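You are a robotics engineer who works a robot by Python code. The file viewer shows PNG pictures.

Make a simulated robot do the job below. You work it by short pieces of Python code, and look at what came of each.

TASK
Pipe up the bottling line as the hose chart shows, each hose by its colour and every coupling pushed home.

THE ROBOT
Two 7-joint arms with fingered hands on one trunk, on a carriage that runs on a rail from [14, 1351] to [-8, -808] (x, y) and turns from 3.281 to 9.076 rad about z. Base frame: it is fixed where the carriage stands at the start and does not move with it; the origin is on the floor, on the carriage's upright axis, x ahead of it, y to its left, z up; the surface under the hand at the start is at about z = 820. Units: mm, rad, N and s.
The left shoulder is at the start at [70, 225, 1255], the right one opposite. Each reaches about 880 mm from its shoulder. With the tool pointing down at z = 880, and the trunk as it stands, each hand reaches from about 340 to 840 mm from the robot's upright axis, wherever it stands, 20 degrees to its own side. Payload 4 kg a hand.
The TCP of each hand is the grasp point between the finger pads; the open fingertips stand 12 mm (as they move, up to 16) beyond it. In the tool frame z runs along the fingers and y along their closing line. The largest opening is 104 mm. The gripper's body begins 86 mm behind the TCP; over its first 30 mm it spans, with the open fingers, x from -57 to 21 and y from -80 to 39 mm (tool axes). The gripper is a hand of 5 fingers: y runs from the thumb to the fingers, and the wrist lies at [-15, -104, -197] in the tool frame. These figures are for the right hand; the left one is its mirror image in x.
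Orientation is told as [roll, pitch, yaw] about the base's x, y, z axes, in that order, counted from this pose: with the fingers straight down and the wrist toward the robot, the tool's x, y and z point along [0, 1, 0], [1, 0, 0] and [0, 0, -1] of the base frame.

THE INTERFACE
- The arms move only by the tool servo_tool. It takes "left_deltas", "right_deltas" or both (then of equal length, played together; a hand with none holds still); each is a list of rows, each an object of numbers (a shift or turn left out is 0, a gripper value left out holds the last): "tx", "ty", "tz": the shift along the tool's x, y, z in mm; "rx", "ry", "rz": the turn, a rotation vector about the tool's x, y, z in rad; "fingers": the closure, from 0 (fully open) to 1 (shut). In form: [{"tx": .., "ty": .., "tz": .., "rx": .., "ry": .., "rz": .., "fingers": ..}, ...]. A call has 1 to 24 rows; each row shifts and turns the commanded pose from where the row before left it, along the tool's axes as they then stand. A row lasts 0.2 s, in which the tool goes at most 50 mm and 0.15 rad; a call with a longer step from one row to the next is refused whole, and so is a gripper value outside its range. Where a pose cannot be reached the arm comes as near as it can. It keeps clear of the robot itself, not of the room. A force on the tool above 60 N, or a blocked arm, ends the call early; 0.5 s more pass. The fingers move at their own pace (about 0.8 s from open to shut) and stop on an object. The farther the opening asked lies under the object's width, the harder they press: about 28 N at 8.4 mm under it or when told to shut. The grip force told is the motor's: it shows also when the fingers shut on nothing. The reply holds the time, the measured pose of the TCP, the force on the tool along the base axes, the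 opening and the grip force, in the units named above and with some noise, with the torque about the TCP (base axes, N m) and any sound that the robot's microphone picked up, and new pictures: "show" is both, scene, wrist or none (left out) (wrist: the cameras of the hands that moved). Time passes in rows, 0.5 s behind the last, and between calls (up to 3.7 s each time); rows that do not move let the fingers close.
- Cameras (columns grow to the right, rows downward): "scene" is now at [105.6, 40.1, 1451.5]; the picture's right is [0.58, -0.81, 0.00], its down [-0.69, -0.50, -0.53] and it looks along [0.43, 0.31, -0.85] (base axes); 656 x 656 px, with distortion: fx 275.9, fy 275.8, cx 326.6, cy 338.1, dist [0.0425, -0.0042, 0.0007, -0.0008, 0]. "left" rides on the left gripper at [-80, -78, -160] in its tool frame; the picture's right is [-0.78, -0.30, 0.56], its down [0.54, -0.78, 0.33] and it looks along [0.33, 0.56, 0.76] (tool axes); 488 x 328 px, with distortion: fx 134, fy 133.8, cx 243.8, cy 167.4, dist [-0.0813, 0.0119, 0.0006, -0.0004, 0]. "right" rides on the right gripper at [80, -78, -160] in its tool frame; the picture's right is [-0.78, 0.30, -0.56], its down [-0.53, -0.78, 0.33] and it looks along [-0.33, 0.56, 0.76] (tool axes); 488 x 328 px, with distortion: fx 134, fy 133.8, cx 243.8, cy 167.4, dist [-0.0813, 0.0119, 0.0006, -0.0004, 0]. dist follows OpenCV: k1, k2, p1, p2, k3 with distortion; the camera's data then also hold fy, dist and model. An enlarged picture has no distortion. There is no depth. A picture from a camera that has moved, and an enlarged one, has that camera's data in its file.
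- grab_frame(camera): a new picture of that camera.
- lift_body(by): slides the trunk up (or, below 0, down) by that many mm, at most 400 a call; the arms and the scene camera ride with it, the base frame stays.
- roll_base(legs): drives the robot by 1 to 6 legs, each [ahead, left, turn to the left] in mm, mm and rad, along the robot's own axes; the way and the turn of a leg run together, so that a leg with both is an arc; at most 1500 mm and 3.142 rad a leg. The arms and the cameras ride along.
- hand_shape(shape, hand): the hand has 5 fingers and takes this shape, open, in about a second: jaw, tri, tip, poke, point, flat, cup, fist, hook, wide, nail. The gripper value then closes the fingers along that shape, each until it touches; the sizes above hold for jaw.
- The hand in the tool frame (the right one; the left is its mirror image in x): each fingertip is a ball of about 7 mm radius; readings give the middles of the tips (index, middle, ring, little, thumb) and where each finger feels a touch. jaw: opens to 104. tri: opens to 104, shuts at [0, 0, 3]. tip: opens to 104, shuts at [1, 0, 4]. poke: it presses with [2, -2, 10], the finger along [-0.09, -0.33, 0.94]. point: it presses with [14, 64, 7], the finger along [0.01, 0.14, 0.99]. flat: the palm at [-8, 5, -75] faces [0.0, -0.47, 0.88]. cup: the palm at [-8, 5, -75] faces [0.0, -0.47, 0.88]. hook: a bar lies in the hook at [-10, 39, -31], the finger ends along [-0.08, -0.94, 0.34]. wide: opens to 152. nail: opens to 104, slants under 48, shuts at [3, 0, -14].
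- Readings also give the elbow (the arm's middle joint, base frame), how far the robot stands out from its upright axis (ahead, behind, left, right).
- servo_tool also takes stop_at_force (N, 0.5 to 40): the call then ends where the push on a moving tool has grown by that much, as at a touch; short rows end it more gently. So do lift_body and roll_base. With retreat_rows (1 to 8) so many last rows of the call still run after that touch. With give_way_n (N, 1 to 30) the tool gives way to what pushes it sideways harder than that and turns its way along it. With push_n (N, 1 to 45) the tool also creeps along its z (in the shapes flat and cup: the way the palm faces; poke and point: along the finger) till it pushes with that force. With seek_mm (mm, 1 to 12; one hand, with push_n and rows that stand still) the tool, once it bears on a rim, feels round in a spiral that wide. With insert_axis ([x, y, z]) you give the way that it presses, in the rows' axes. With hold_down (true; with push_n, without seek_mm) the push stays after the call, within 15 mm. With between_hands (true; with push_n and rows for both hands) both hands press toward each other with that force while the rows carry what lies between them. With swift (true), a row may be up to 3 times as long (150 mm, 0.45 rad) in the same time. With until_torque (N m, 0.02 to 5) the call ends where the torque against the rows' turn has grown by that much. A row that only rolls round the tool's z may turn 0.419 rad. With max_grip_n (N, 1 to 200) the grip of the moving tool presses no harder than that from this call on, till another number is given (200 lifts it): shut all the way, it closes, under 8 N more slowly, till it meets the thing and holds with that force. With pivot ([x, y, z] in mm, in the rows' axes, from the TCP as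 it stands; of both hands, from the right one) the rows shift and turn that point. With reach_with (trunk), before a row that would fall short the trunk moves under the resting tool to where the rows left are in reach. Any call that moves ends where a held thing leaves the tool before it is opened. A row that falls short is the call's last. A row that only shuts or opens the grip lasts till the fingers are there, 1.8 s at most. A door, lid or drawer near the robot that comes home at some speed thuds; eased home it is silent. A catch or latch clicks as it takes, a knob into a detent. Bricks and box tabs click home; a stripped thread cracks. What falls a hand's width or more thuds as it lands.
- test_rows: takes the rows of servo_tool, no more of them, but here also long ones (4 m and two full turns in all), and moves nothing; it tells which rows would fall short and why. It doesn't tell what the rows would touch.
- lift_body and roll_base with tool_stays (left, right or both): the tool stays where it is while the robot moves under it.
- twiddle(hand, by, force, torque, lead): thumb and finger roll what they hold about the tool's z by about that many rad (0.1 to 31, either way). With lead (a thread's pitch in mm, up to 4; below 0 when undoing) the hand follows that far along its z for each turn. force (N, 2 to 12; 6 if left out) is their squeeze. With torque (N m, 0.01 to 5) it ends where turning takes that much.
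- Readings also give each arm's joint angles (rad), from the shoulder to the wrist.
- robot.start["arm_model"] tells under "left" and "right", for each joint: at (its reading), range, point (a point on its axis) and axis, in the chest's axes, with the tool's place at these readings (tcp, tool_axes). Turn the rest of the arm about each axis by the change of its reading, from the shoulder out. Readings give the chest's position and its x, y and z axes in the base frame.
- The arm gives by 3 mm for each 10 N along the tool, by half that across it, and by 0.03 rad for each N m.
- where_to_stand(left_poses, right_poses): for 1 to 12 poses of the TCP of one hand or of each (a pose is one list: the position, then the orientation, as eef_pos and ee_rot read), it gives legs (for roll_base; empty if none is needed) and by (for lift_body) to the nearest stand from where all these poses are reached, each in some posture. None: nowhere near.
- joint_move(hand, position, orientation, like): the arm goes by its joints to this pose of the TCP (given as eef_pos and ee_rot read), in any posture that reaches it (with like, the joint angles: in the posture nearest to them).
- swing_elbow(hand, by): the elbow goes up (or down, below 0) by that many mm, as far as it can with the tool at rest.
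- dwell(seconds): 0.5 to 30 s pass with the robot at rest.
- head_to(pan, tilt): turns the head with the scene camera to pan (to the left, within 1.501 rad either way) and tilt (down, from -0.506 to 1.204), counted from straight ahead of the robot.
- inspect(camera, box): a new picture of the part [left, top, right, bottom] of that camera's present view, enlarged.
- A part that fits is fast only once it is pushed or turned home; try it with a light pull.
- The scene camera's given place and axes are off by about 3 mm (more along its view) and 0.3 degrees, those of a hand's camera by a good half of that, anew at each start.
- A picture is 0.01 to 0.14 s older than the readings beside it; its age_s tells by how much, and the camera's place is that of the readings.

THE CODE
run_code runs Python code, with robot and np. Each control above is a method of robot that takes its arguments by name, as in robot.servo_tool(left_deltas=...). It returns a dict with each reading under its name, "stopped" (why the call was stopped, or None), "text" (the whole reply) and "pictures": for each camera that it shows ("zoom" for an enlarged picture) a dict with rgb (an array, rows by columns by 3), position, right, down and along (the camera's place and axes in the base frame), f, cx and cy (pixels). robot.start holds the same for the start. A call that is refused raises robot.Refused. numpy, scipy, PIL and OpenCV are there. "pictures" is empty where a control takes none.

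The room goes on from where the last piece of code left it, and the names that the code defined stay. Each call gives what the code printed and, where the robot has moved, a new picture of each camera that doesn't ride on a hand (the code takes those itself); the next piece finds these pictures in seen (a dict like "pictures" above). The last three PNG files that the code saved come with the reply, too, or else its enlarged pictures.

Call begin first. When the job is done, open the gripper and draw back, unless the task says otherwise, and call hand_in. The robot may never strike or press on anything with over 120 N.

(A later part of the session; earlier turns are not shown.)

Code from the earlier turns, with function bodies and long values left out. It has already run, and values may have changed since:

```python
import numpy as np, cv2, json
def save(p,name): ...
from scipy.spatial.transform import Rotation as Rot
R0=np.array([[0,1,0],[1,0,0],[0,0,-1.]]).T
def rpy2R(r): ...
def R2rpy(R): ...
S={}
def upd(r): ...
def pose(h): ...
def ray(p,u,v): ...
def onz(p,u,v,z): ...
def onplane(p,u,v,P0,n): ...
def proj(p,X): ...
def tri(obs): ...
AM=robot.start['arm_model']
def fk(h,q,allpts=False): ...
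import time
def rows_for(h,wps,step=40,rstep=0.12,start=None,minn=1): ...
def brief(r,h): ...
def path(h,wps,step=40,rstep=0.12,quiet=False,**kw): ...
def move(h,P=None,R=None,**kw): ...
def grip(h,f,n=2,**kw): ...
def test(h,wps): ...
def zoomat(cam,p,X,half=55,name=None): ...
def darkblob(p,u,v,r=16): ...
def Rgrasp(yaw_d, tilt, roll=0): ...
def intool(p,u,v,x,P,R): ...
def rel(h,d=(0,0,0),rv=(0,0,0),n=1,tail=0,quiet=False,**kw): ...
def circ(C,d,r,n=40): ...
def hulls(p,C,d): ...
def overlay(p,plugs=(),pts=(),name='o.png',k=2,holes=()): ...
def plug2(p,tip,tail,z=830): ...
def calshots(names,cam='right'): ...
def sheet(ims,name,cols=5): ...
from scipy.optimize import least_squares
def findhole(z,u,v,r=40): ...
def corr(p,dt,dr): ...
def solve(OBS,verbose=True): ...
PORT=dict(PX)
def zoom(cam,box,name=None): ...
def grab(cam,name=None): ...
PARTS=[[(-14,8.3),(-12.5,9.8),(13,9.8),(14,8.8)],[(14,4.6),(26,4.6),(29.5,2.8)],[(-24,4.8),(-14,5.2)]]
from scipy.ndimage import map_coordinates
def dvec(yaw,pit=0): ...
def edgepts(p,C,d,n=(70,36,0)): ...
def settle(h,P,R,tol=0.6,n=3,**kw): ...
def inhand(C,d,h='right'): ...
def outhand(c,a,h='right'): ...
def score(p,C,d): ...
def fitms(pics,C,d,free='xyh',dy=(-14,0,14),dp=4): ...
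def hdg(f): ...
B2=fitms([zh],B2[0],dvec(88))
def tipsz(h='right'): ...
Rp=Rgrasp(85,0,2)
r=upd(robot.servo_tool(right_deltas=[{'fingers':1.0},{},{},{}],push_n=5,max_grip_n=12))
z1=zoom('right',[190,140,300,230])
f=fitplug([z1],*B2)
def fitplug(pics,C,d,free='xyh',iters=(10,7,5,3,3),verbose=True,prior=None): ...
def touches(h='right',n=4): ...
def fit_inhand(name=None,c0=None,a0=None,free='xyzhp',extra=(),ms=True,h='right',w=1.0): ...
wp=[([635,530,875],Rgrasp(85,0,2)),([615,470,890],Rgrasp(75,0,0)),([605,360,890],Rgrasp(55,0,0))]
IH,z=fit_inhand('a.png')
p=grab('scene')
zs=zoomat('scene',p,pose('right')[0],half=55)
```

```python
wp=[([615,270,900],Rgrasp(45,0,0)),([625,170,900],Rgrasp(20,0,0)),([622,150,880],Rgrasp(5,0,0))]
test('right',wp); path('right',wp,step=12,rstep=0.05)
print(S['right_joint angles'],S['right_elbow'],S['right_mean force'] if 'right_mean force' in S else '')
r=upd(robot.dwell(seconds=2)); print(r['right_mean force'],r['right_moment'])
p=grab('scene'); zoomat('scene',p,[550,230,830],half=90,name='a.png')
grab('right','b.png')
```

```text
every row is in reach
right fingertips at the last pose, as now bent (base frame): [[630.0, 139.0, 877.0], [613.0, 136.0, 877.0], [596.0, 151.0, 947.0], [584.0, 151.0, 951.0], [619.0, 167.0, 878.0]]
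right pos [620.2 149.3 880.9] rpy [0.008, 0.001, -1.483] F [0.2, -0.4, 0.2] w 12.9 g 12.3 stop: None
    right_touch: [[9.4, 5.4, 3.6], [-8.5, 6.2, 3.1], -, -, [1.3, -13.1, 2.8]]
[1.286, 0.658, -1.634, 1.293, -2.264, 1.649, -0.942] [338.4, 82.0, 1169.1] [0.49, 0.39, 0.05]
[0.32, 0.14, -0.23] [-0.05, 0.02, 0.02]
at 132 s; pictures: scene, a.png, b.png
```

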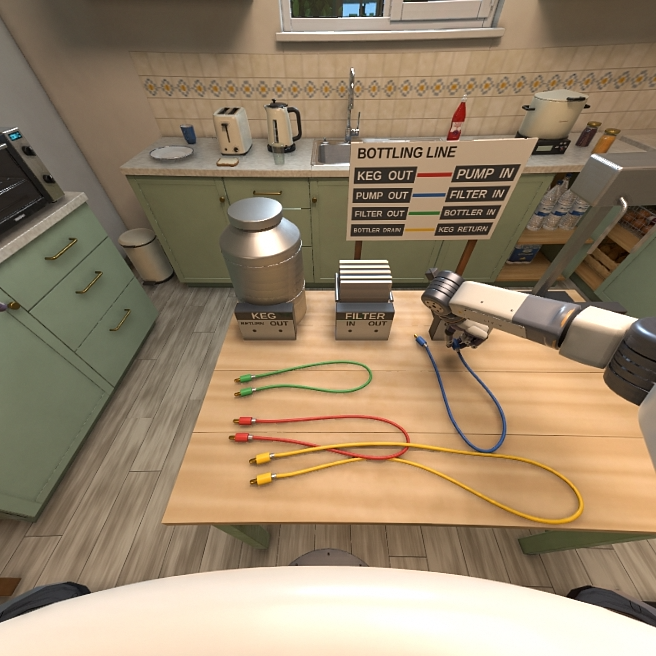

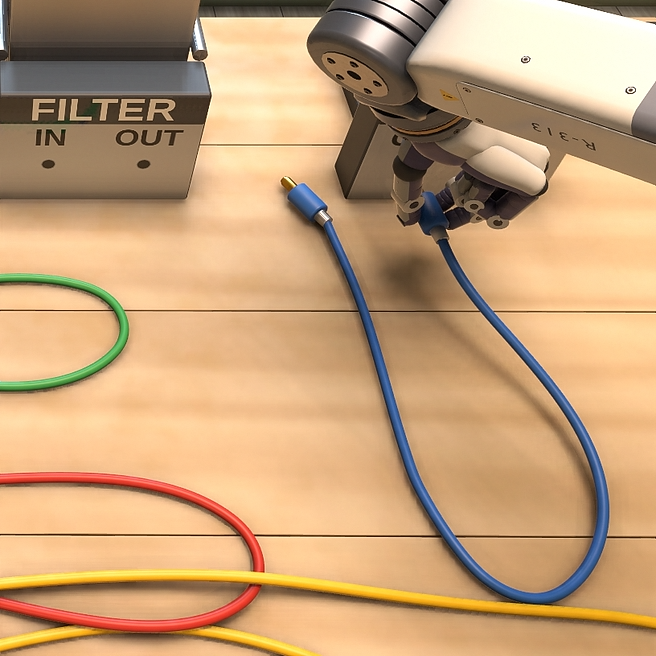

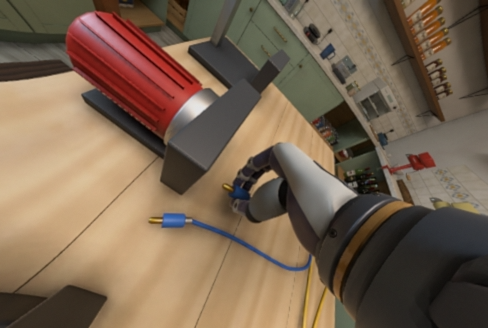

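```python
move('right',[625,150,845],Rgrasp(3,0,0),step=8)
rel('right',(0,0,-14),n=7,stop_at_force=2.5)
B2=outhand(*IH); print(B2)
grip('right',0.70,max_grip_n=200)
rel('right',(0,0,25),n=3,tail=1)
Rp=Rgrasp(3,12,0)
move('right',[621,150,862],Rp,rstep=0.06); upd(robot.dwell(seconds=0.5))
ph=grab('right'); zh=zoomat('right',ph,B2[0],half=50); B2=fitms([zh],[B2[0][0],B2[0][1],829.7],dvec(hdg(B2))); overlay(zh,[B2],name='a.png')
p=grab('scene'); zs=zoomat('scene',p,[550,230,830],half=90,name='b.png')
```

```text
right pos [625.3 149.6 846.3] rpy [-0.003, -0.001, -1.521] F [0.2, 0.7, -0.5] w 12.9 g 12.2 stop: None
    right_touch: [[8.9, 5.5, 2.9], [-7.7, 5.9, 3.2], -, -, [0.6, -13.1, 2.6]]
right pos [626.9 150.6 832.3] rpy [-0.003, -0.003, -1.519] F [0.9, 0.5, 1.2] w 12.8 g 12.3 stop: None
    right_touch: [[8.2, 5.8, 4.1], [-10.2, 5.6, 3.3], -, -, [0.8, -12.9, 3.6]]
(array([625.7, 153.3, 827.1]), array([1. , 0.1, 0. ]))
right pos [626.1 149.1 831.5] rpy [-0.003, -0.003, -1.519] F [0.0, 0.8, 2.8] w 28.0 g 0.0 stop: None
    right_touch: [[13.5, 19.3, 11.6], -, -, -, [4.8, -19.7, 11.5]]
right pos [627.5 149.8 855.8] rpy [-0.001, -0.003, -1.519] F [0.1, 0.4, 0.8] w 31.1 g 0.0 stop: None
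right pos [618.7 149.3 861.7] rpy [0.21, 0.003, -1.518] F [-0.6, 0.3, -0.2] w 31.1 g 0.0 stop: None
score 8.6 fit [624.6 153.4 829.7] yaw 6.4 pitch 0.0 med res 0.47 n 44
at 140 s; pictures: scene, a.png, b.png
```

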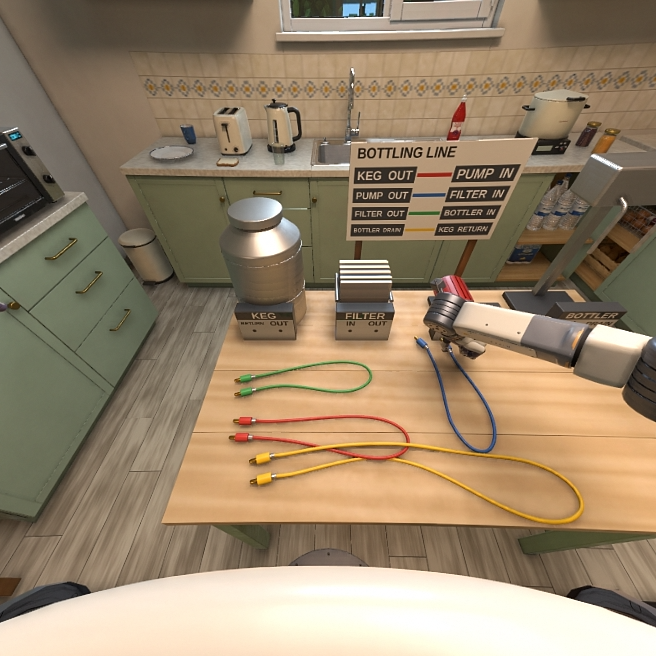

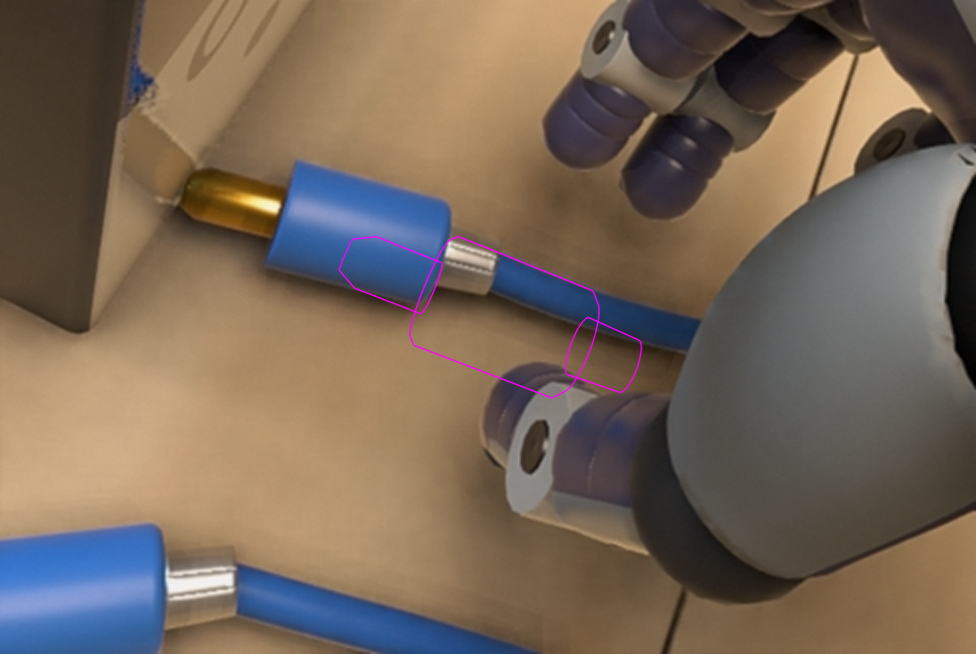

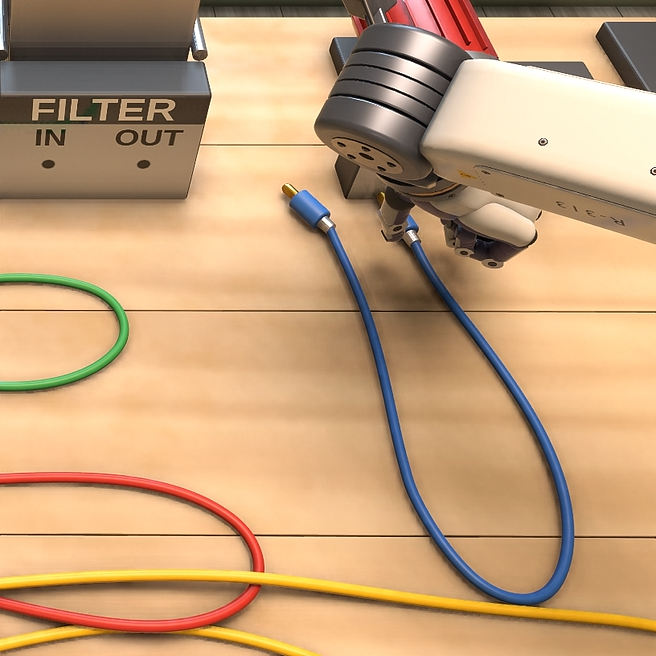

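```python
B2=plug2(zh,(91,96),(247,136),829.7); B2=fitplug([zh],*B2); overlay(zh,[B2],name='a.png')
def pick(f,tilt=12,roll=0,back=3.0,h='right',gripn=12,push=5,hover=16):
    C,d=f; Rp=Rgrasp(hdg(f),tilt,roll) if h=='right' else RgraspL(hdg(f),tilt,roll)
    dd=dvec(hdg(f)); P=np.array([C[0],C[1],833.0])-back*dd
    r=move(h,P+[0,0,hover+8],Rp,step=8,rstep=0.06,stop_at_force=5,quiet=True)
    if r['stopped']: return r
    move(h,P+[0,0,hover-4],Rp,step=4,quiet=True,stop_at_force=4); upd(robot.dwell(seconds=0.5))
    e=P-pose(h)[0]; print('xy error',e[:2])
    r=rel(h,(e[0]*0.7,e[1]*0.7,e[2]-5),n=9,stop_at_force=3,quiet=True)
    r=upd(robot.servo_tool(**{h+'_deltas':[{}]*4},push_n=push)); brief(r,h); tipsz(h)
    inhand(*f,h=h)
    return r
pick(B2)
z=zoom('right',[195,150,290,214]); overlay(z,[B2],name='b.png')
```

```text
plug [653.2 153.  829.7] heading 14.0 len 54.2
fit [653.7 152.3 829.7] yaw 14.1 pitch 0.0 med res 1.08 n 82
xy error [ 0.  -0.6]
right pos [651.3 153.3 832.5] rpy [0.216, -0.005, -1.323] F [0.7, 0.1, 0.2] w 31.9 g 0.0 stop: stopped in row 8 (right hand): the force on the tool changed by as much as was asked; the commanded pose now lies on the row's line, as far along as the tool got
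right pos [651.  152.2 834. ] rpy [0.217, -0.006, -1.331] F [-1.1, -1.4, 5.0] w 31.4 g 0.1 stop: None
    right_touch: [-, [-12.8, 19.5, 10.8], -, -, -]
tips tool [[9.0, 22.6, 4.2], [-9.3, 22.0, 4.0], [0.0, -23.9, 3.0]] z [832.  828.2 830.9]
in hand [1.7 0.5 4.8] tilt 12.4 skew -0.4
at 147 s; pictures: scene, a.png, b.png
```

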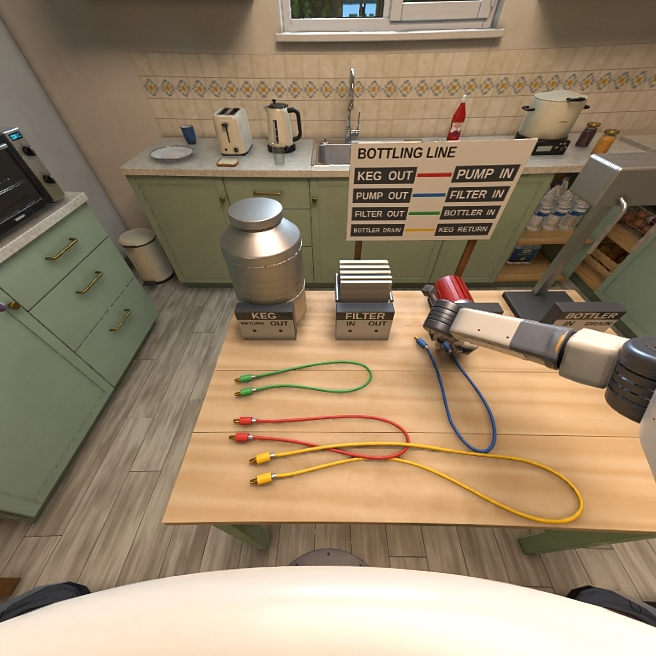

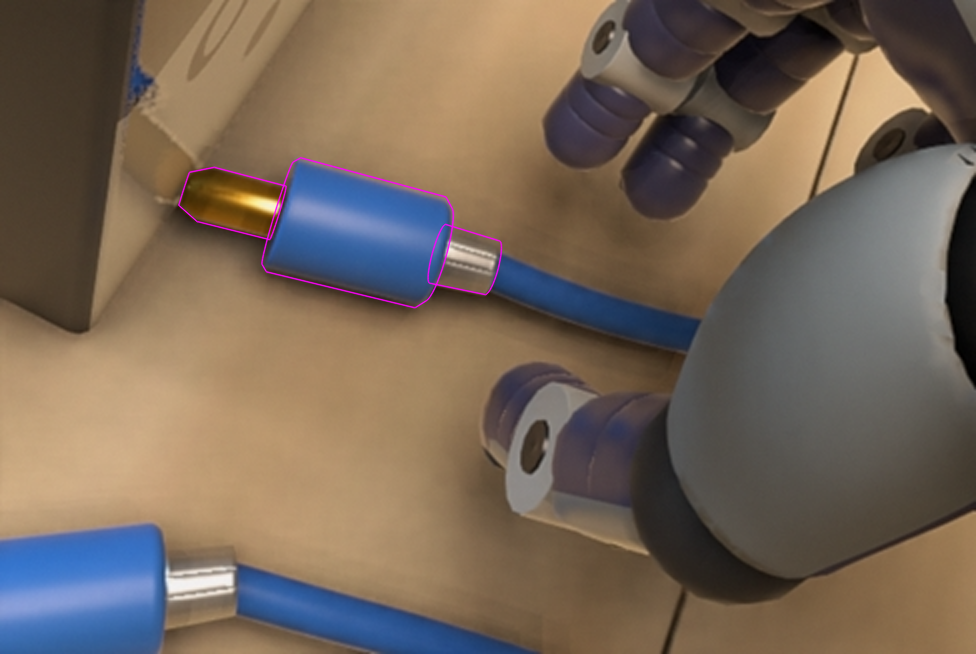

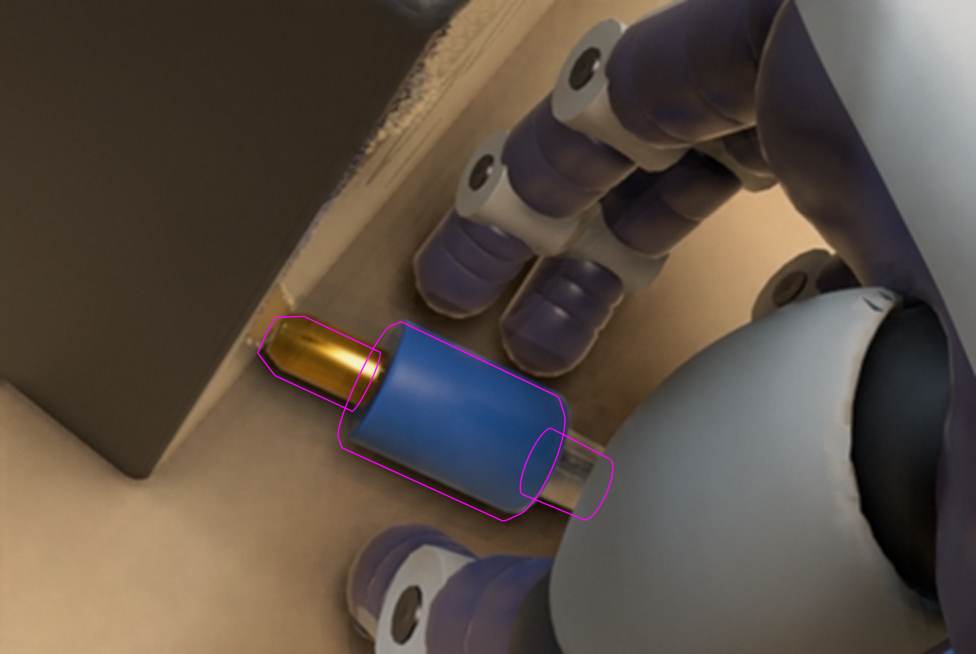

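```python
r=upd(robot.servo_tool(right_deltas=[{}]*3,push_n=7)); brief(r,'right'); tipsz()
r=upd(robot.servo_tool(right_deltas=[{'fingers':1.0},{},{},{}],push_n=7,max_grip_n=12)); brief(r,'right'); tipsz()
rel('right',(-3,0,6),n=3); rel('right',(-12,0,14),n=3,tail=1)
move('right',[635,144,868],Rgrasp(-0.6,12,0),step=6,rstep=0.05)
IH,z=fit_inhand('a.png',c0=np.array([2,0,4.5]),a0=np.array([np.cos(.2),0,np.sin(.2)]))
p=grab('scene'); zs=zoomat('scene',p,pose('right')[0],half=55); overlay(zs,[outhand(*IH)],holes=[PORT['PUMP_OUT'],PORT['PUMP_IN']],name='b.png',k=1.5)
```

```text
right pos [651.3 152.5 833.9] rpy [0.213, -0.008, -1.334] F [-2.0, -0.8, 6.8] w 31.7 g 0.0 stop: None
    right_touch: [-, [-13.4, 20.5, 11.7], -, -, -]
tips tool [[9.0, 22.6, 4.2], [-7.9, 21.6, 2.8], [0.0, -23.9, 3.0]] z [831.9 829.7 830.8]
right pos [651.6 151.3 834. ] rpy [0.218, -0.006, -1.332] F [-0.1, -1.3, 5.0] w 14.2 g 12.1 stop: None
    right_touch: [[8.4, 8.7, 3.9], [-10.3, 10.6, 6.4], -, -, [0.0, -11.1, 3.2]]
tips tool [[9.2, 12.2, 3.7], [-8.7, 14.1, 2.8], [0.2, -16.0, 3.0]] z [832.5 829.5 831. ]
right pos [648.7 151.4 836.7] rpy [0.218, -0.006, -1.332] F [0.4, 0.4, 0.0] w 13.8 g 8.3 stop: None
    right_touch: [[8.4, 6.7, 4.2], [-8.5, 8.0, 3.0], -, -, [0.0, -11.6, 3.1]]
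right pos [636.9 152.  850.7] rpy [0.209, -0.006, -1.332] F [-0.3, 0.0, -0.7] w 13.9 g 8.3 stop: None
    right_touch: [[8.6, 7.4, 4.0], [-8.5, 9.6, 3.2], -, -, [0.2, -11.3, 2.9]]
right pos [634.5 144.7 866.7] rpy [0.215, 0.002, -1.576] F [1.1, -0.4, -0.9] w 13.9 g 9.0 stop: None
    right_touch: [[8.8, 6.3, 3.4], [-9.2, 9.0, 3.3], -, -, [0.4, -11.4, 2.1]]
contacts [[8.3, 6.9, 4.9], [-8.9, 8.4, 3.3], [0.2, -11.2, 2.8]] tips [[9.2, 12.0, 4.7], [-8.8, 13.1, 2.9], [-1.4, -16.5, 2.9]]
fit [636.8 146.5 858.1] yaw 3.0 pitch -3.3 med res 0.40 n 73
in hand [ 0.3 -1.8  8.7] tilt 15.5 skew -3.1
at 155 s; pictures: scene, a.png, b.png
```

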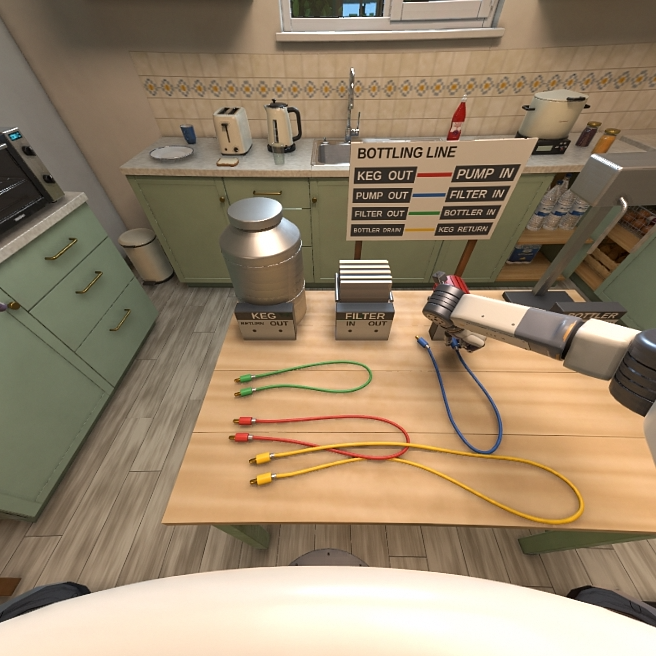

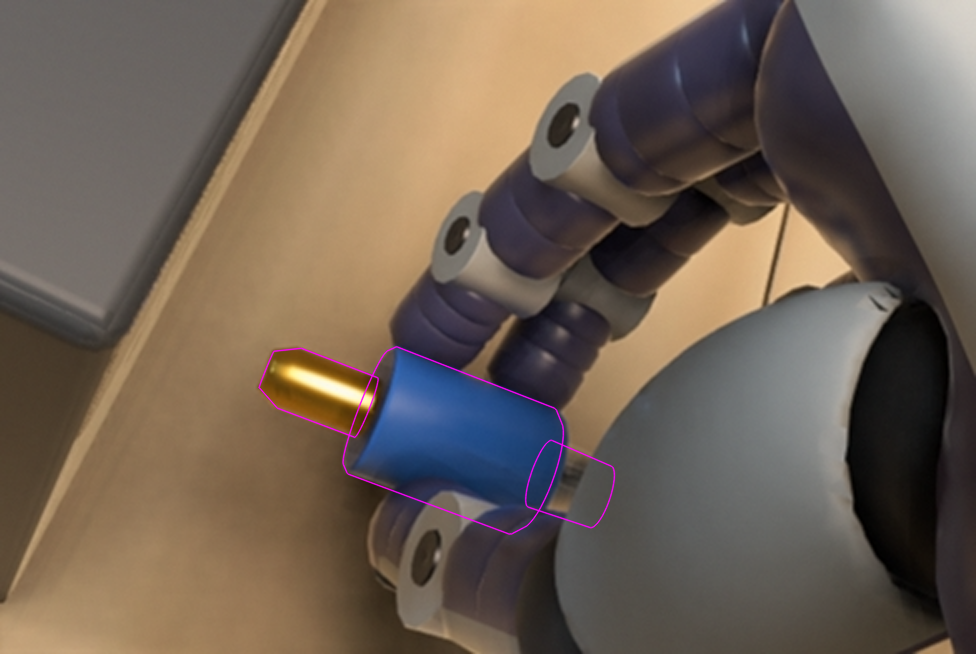

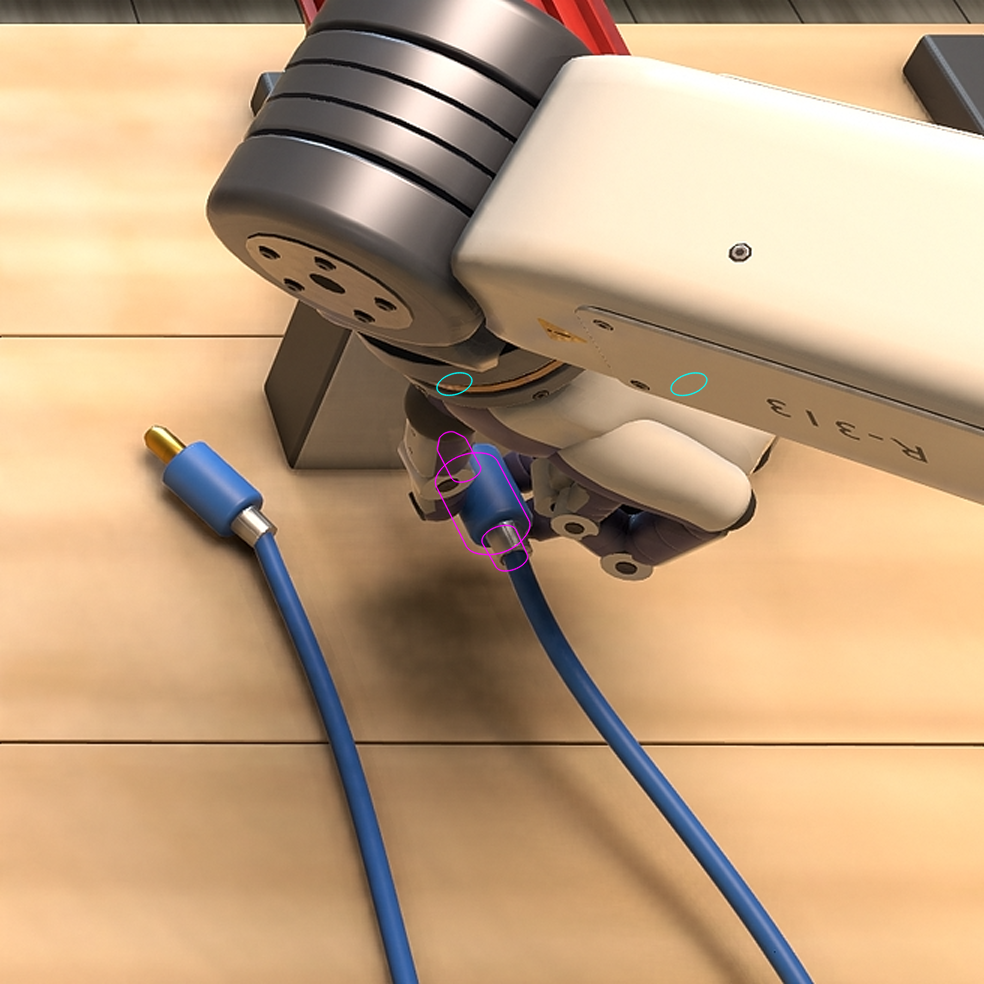

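```python
def setparts(r=9.8,L=14,rn=4.6,Ln=15.5):
    global PARTS
    PARTS=[[(-L,r-1.5),(-L+1.5,r),(L-0.6,r),(L,r-0.6)],[(L,rn),(L+Ln-3.5,rn),(L+Ln,rn-1.8)],[(-L-10,4.6),(-L,5.0)]]
best=[]
for r_ in [8.8,9.0,9.2,9.5,9.8]:
    for L in [13.5,14,14.5]:
        for rn,Ln in [(4.2,15),(4.5,15),(4.2,16),(4.5,16)]:
            setparts(r_,L,rn,Ln)
            f=fitplug([zh],[B2[0][0],B2[0][1],820+r_],B2[1],iters=(4,3),verbose=False)
            best.append((score(zh,*f),r_,L,rn,Ln))
best.sort(reverse=True); print(np.round(best[:8],2).tolist())
setparts(*best[0][1:])
f=fitplug([zh],[B2[0][0],B2[0][1],820+best[0][1]],B2[1]); overlay(zh,[f],name='c.png')
IH1,z=fit_inhand(None,c0=np.array([2,0,5]),a0=IH[1])
IH,z=fit_inhand('a.png',c0=IH1[0],a0=IH1[1],extra=[zs],w=0.3)
overlay(zs,[outhand(*IH)],name='b.png',k=1.5)
```

```text
[[18.69, 8.8, 14.0, 4.5, 16.0], [18.66, 9.0, 14.0, 4.5, 16.0], [18.54, 9.0, 14.0, 4.2, 16.0], [18.49, 9.2, 14.0, 4.5, 16.0], [18.46, 8.8, 13.5, 4.5, 16.0], [18.43, 9.2, 14.0, 4.2, 16.0], [18.43, 8.8, 14.0, 4.2, 16.0], [18.39, 9.0, 13.5, 4.5, 16.0]]
fit [653.3 151.9 828.8] yaw 14.0 pitch 0.0 med res 0.47 n 82
contacts [[8.3, 6.8, 5.1], [-9.2, 8.0, 3.4], [0.0, -11.2, 3.2]] tips [[9.6, 11.0, 4.6], [-8.4, 13.6, 3.6], [-0.5, -16.6, 2.9]]
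fit [637.3 146.8 860.4] yaw 8.2 pitch 5.3 med res 0.50 n 69
in hand [ 1.2 -2.1  6.5] tilt 7.0 skew -8.3
contacts [[9.1, 7.4, 4.9], [-8.9, 8.1, 4.0], [0.2, -10.8, 2.8]] tips [[10.1, 10.2, 4.1], [-7.9, 14.2, 4.3], [0.3, -16.5, 2.9]]
fit [637.5 147.5 862. ] yaw 8.7 pitch 6.4 med res 0.52 n 119
in hand [ 1.7 -2.8  4.9] tilt 5.8 skew -8.8
at 159 s; pictures: scene, c.png, a.png, b.png
```

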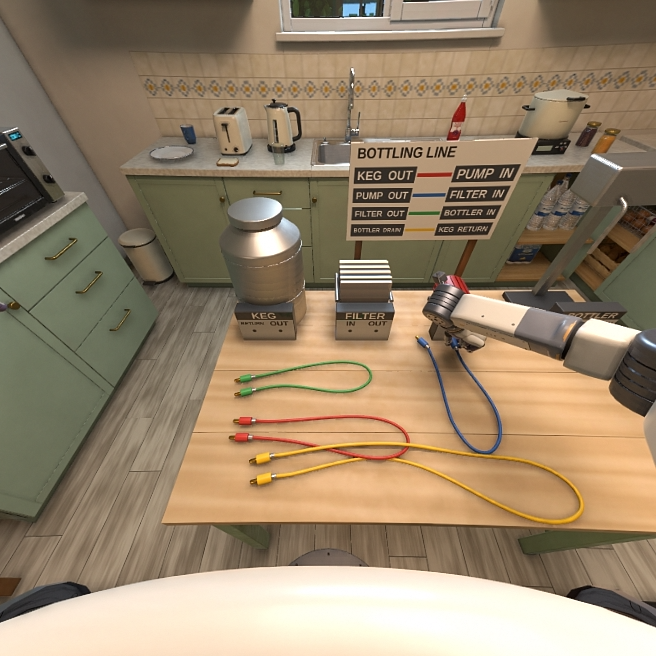

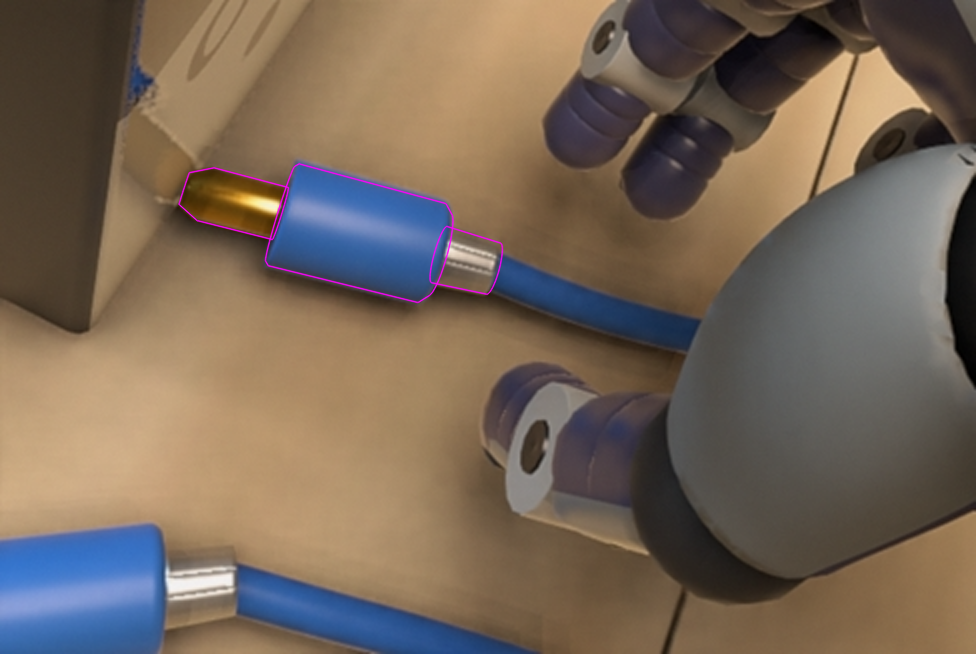

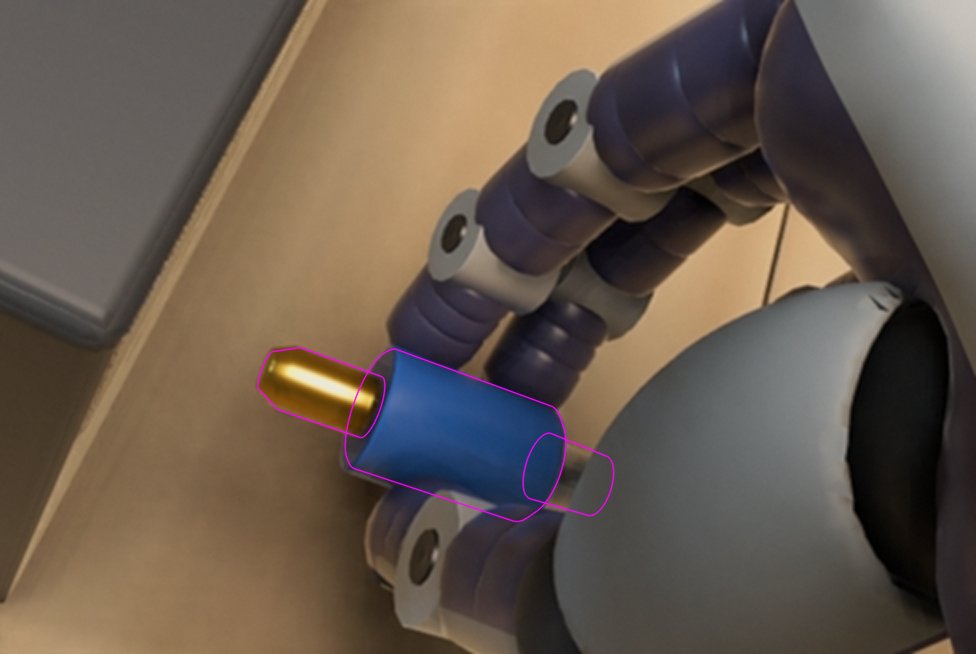

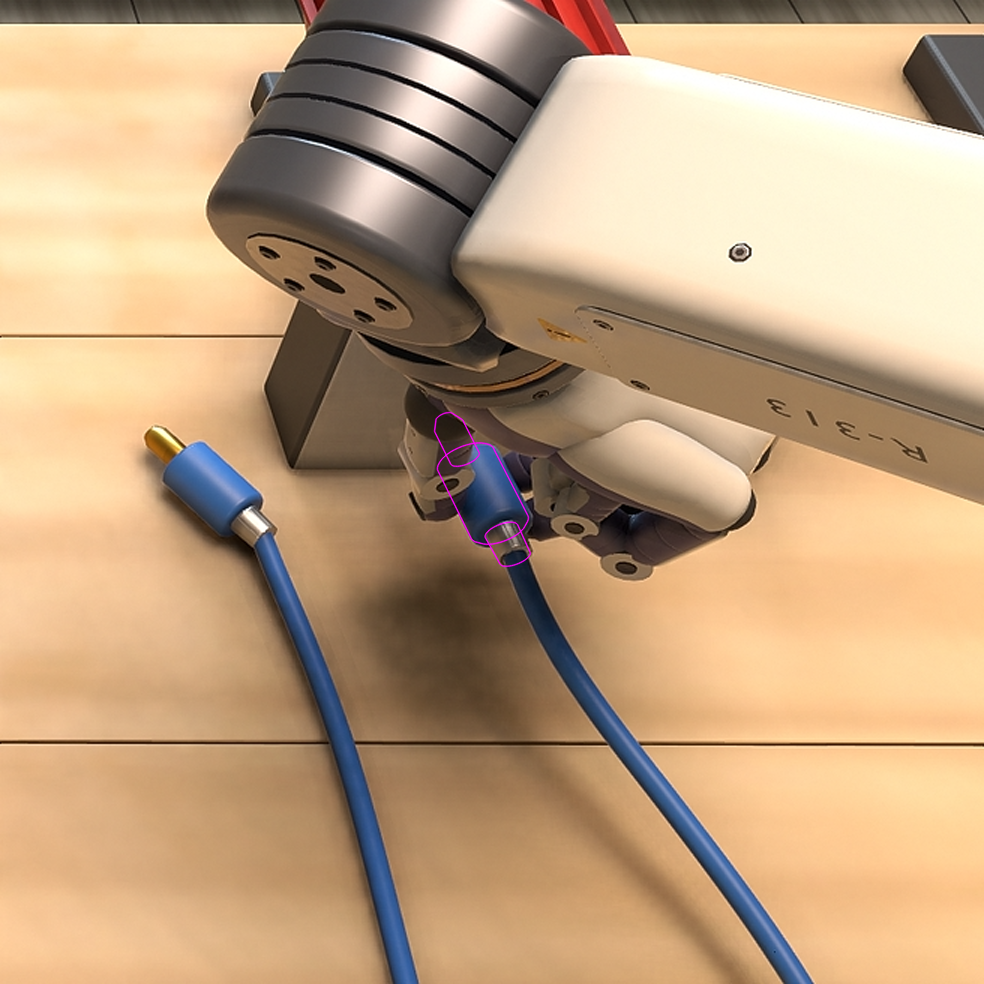

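```python
setparts(9.1,14,4.5,16); ZP=829.1
def chest(): return np.array(S['chest position'],float), np.array(S['chest axes'],float).T
def ik(h,P,R,q0,ch=None,it=60):
    c,A=ch if ch is not None else chest(); Pt=A.T@(np.array(P)-c); Rt=A.T@R
    lim=np.array(AM[h]['range']); q=np.array(q0,float)
    for i in range(it):
        p,r,pts,axs=fk(h,q,True)
        e=np.r_[(Pt-p)/300,Rot.from_matrix(Rt@r.T).as_rotvec()]
        if np.linalg.norm(e)<2e-3: return q,c+pts@A.T
        J=np.vstack([np.cross(axs,p-pts).T/300,axs.T])
        dq=J.T@np.linalg.solve(J@J.T+1e-3*np.eye(6),e); dq*=min(1,0.4/np.abs(dq).max())
        q=np.clip(q+dq,lim[:,0]+0.08,lim[:,1]-0.08)
    return None,None
upd(robot.hand_shape(shape='fist',hand='left'))
pl=grab('left','a.png')
print(S['left_joint angles'],S['left_eef_pos'],S['right_joint angles'])
```

```text
[-0.361, 1.23, 1.028, 2.037, 1.407, -1.646, 0.169] [401.7, 999.2, 1167.3] [1.239, 0.688, -1.627, 1.34, -2.377, 1.564, -0.712]
at 161 s; pictures: scene, a.png
```

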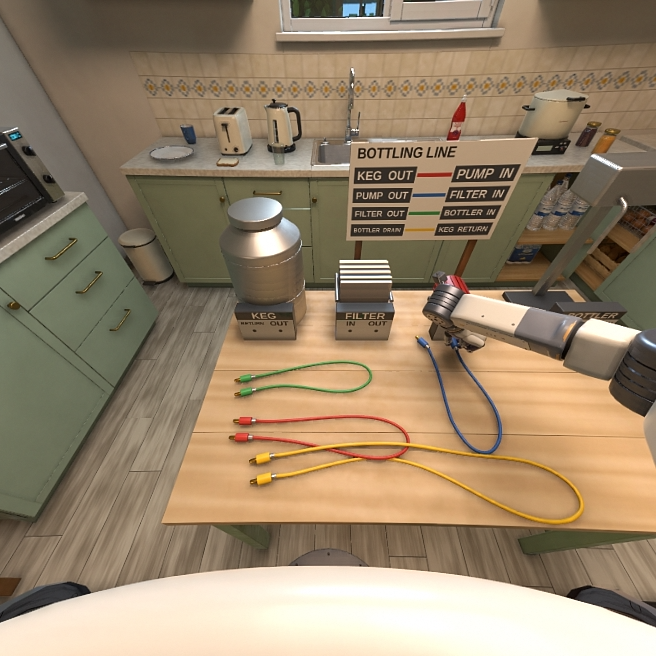

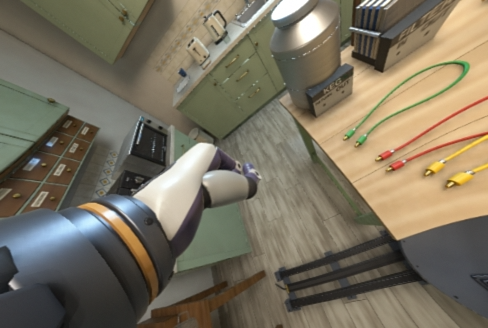

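```python
HS=np.array([(15,0,-45,42),(15,0,-85,48),(15,-40,-115,45),(15,-70,-155,50),(15,-104,-197,62),(-84,-85,-170,28),(-40,-85,-170,20)],float)
def spheres(h,P,R,pts,fist=True):
    hs=HS.copy()
    if h=='right': hs[:,0]*=-1
    out=[(P+R@s[:3],s[3]) for s in hs]
    if not fist: out+=[(P+R@np.array([0,40,-25.]),28),(P+R@np.array([0,-25,-20.]),20),(P,22)]
    for t in np.linspace(0,1,6): out.append((pts[3]*(1-t)+pts[5]*t,58))
    for t in np.linspace(0.3,1,4): out.append((pts[1]*(1-t)+pts[3]*t,68))
    return np.array([np.r_[a,b] for a,b in out])
BOXES=[((683,595,820),(730,756,942)),((683,314,820),(730,478,942)),((712,300,820),(880,495,1005)),((680,24,820),(880,187,950)),((676,-286,820),(730,-122,942)),((720,-270,820),(900,-90,1320)),((890,-30,820),(930,560,1300))]
def envclear(sp,ztab=845):
    c,r=sp[:,:3],sp[:,3]; m=(c[:,2]-r-ztab).min()
    for lo,hi in BOXES:
        m=min(m,(np.linalg.norm(np.maximum(0,np.maximum(np.array(lo)-c,c-np.array(hi))),axis=1)-r).min())
    dk=np.linalg.norm(c[:,:2]-[830,674],axis=1)-118; dz=c[:,2]-1220
    return min(m,(np.linalg.norm(np.maximum(0,np.stack([dk,dz],1)),axis=1)-r).min())
def pairclear(a,b): return (np.linalg.norm(a[:,None,:3]-b[None,:,:3],axis=2)-a[:,None,3]-b[None,:,3]).min()
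def armsph(h,fist=False):
    c,A=chest(); P,R=pose(h); pts=c+fk(h,S[h+'_joint angles'],True)[2]@A.T
    return spheres(h,P,R,pts,fist)
LC=np.array([-80,-78,-160.]); LM=np.array([[-0.78,-0.30,0.56],[0.54,-0.78,0.33],[0.33,0.56,0.76]])
def search_obs(T,rs,n=3000,seed=0,az_max=24):
    rng=np.random.default_rng(seed); out=[]; q0=S['left_joint angles']
    for i in range(n):
        dist=rng.uniform(230,420); az=np.radians(rng.uniform(8,az_max)); el=np.radians(rng.uniform(5,32))
        cam=T+dist*np.array([-np.sin(az)*np.cos(el),np.cos(az)*np.cos(el),np.sin(el)])
        u=(T-cam)/dist
        xx,yy=rng.uniform(-0.6,1.0),rng.uniform(-0.7,0.6)
        if not(xx>0.4 or yy<-0.45): continue
        ut=LM.T@np.array([xx,yy,1.]); ut/=np.linalg.norm(ut)
        Ra=Rot.align_vectors([u],[ut])[0]; R=(Rot.from_rotvec(u*rng.uniform(-np.pi,np.pi))*Ra).as_matrix()
        P=cam-R@LC
        hs=np.array([np.r_[P+R@s[:3],s[3]] for s in HS])
        if envclear(hs)<20 or pairclear(hs,rs)<35: continue
        q,pts=ik('left',P,R,q0,it=40)
        if q is None: continue
        sp=spheres('left',P,R,pts); e,pc=envclear(sp),pairclear(sp,rs)
        if e<20 or pc<35: continue
        lim=np.array(AM['left']['range']); marg=np.minimum(q-lim[:,0],lim[:,1]-q).min()
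        cost=dist/100+np.degrees(el)/20+np.linalg.norm(Rot.from_matrix(R@R0.T).as_rotvec())*0.4-min(marg,0.4)*2
        out.append((cost,P,R,q,dist,np.degrees(az),np.degrees(el),e,pc,(xx,yy),pts[3]))
    out.sort(key=lambda a:a[0]); return out
t0=time.time()
cands=search_obs(PORT['PUMP_OUT']-[12,0,0],armsph('right'),n=6000)
print(len(cands),time.time()-t0)
for c in cands[:8]: print('%.2f'%c[0],c[1],np.round(R2rpy(c[2]),2).tolist(),np.round(c[3],2).tolist(),np.array(c[4:9]),np.round(c[9],2).tolist(),c[10])
```

```text
36 2.406092882156372
4.07 [662.4 381.3 981. ] [1.31, -0.68, -2.02] [0.8, 0.26, -1.16, 1.19, 0.18, 0.45, -0.22] [380.1  23.4   6.   25.   78. ] [0.7, -0.26] [ 321.9  793.7 1023.6]
4.12 [555.  266.7 918.1] [1.52, 0.55, -2.59] [1.33, 0.06, -2.04, 1.2, 0.38, 0.35, -1.03] [338.7  19.8   5.7  25.4  40. ] [0.46, 0.21] [ 405.4  725.2 1159.1]
4.16 [ 685.1  331.2 1051.2] [1.72, -0.26, -2.38] [1.03, 0.09, -1.27, 0.82, 0.01, 0.84, -0.41] [338.8   8.9  11.6  37.   36.5] [0.9, -0.53] [ 373.1  733.5 1081.9]
4.42 [ 661.7  356.9 1014. ] [1.69, -0.04, -2.41] [1.1, 0.21, -1.5, 0.95, 0.11, 0.8, -0.58] [380.4   8.3   7.3  33.5  51.9] [0.57, -0.34] [ 377.8  775.8 1098.2]
4.43 [ 688.4  371.  1043.7] [1.72, -0.22, -2.33] [1.01, 0.2, -1.28, 0.94, 0.04, 0.79, -0.46] [376.2   8.    9.6  31.1  70.2] [0.76, -0.56] [ 367.1  771.2 1077.6]
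4.43 [522.3 323.5 995.9] [1.7, 0.07, -2.7] [1.07, 0.3, -1.58, 1.29, -0.05, 0.79, -0.6] [378.   21.2   5.8  24.5  44.6] [0.96, 0.2] [ 367.5  804.6 1090.5]
4.43 [514.7 286.9 955.1] [1.55, 0.38, -2.73] [1.32, 0.18, -1.95, 1.31, 0.16, 0.55, -0.8] [359.3  21.1   7.9  39.6  40.4] [0.76, 0.28] [ 403.3  764.2 1159.4]
4.44 [ 626.7  358.3 1042.2] [1.68, -0.35, -2.52] [1.06, 0.26, -1.47, 1.06, 0.22, 0.89, -0.41] [378.5  15.3   9.2  44.2  47.3] [0.99, -0.15] [ 370.8  791.2 1090.7]
at 161 s; pictures: none, as the robot has not moved
```

```python
Robs=rpy2R([1.6,0.05,-2.55])
def obs_pose(T,dist=380,az=18,el=12,R=None):
    R=Robs if R is None else R
    az,el=np.radians([az,el]); cam=T+dist*np.array([-np.sin(az)*np.cos(el),np.cos(az)*np.cos(el),np.sin(el)])
    P=cam-R@LC; q,pts=ik('left',P,R,[1.1,0.25,-1.55,1.1,0.1,0.8,-0.6])
    v=LM@(R.T@(T-cam))
    if q is None: print('no ik',P); return P,R,None
    sp=spheres('left',P,R,pts)
    print('obs',P,'cam',cam,'q',np.round(q,2).tolist(),'env %.0f pair %.0f'%(envclear(sp),pairclear(sp,armsph('right'))),'img',np.round(v[:2]/v[2],2).tolist())
    return P,R,q
Pl,Rl,ql=obs_pose(PORT['PUMP_OUT']-[12,0,0],dist=400)
Pm=np.array([480,560,1150.]); qm,_=ik('left',Pm,Rl,ql); print(qm)
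r=upd(robot.joint_move(hand='left',position=Pm.tolist(),orientation=R2rpy(Rl).tolist(),like=qm.tolist())); brief(r,'left'); print(S['left_joint angles'],S['left_elbow'])
brief(r,'right')
test('left',[(Pl,Rl)])
```

```text
obs [ 569.7  339.1 1027.7] cam [550.  515.7 947.1] q [1.19, 0.35, -1.63, 1.36, 0.06, 0.6, -0.51] env 70 pair 29 img [0.77, -0.04]
[ 1.4  1.1 -1.7  2.   0.   0.7 -0.3]
left pos [ 480.9  560.4 1149.7] rpy [1.598, 0.05, -2.546] F [-0.3, -1.4, -0.3] w 0.0 g 0.0 stop: None
[1.386, 1.107, -1.625, 1.993, 0.012, 0.724, -0.3] [250.6, 1019.7, 1223.8]
right pos [634.7 144.7 866.4] rpy [0.213, 0.001, -1.574] F [-0.3, 0.6, -0.8] w 12.5 g 8.5 stop: None
    right_touch: [[8.1, 5.9, 3.0], [-9.3, 7.7, 3.8], -, -, [0.3, -12.6, 2.8]]
every row is in reach
left fingertips at the last pose, as now bent (base frame): [[540.0, 389.0, 1021.0], [541.0, 390.0, 1036.0], [540.0, 396.0, 1052.0], [537.0, 399.0, 1064.0], [544.0, 344.0, 1007.0]]
at 166 s; pictures: scene
```

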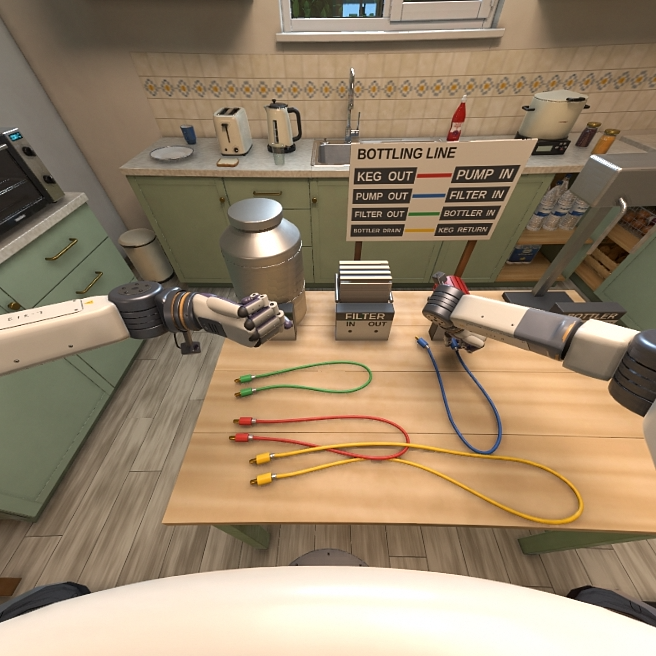

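```python
CAL=[]
for P in [[480,560,1030],[430,430,1010]]:
    move('left',P,Rl,step=25,quiet=True); upd(robot.dwell(seconds=0.5)); calshots(['FIL_IN','FIL_OUT','KEG_OUT'],'left')
Pl,Rl,ql=obs_pose(PORT['PUMP_OUT']-[12,0,0],dist=410,az=19,el=8)
move('left',Pl,Rl,step=15,stop_at_force=6); upd(robot.dwell(seconds=0.5)); calshots(['FIL_IN','FIL_OUT','PUMP_OUT'],'left')
print('pair',pairclear(armsph('left',True),armsph('right')))
ims=[]
for i,(k,z) in enumerate(CAL):
    im=z['rgb'].copy(); u,v=proj(z,PORT[k])[0]; cv2.circle(im,(int(u),int(v)),2,(0,255,255),-1); cv2.putText(im,f'{i} {k}',(5,30),0,1,(255,255,0),2)
    ims.append(im)
sheet(ims,'a.png',cols=3); grab('left','b.png')
```

```text
obs [ 558.4  350.8 1001.6] cam [538.7 527.5 921. ] q [1.14, 0.38, -1.63, 1.37, 0.05, 0.62, -0.56] env 44 pair 48 img [0.7, 0.03]
left pos [ 557.9  349.5 1002.6] rpy [1.602, 0.046, -2.55] F [-0.2, -0.4, -0.5] w 0.0 g 0.0 stop: None
pair 47.40005717829703
at 177 s; pictures: scene, a.png, b.png
```

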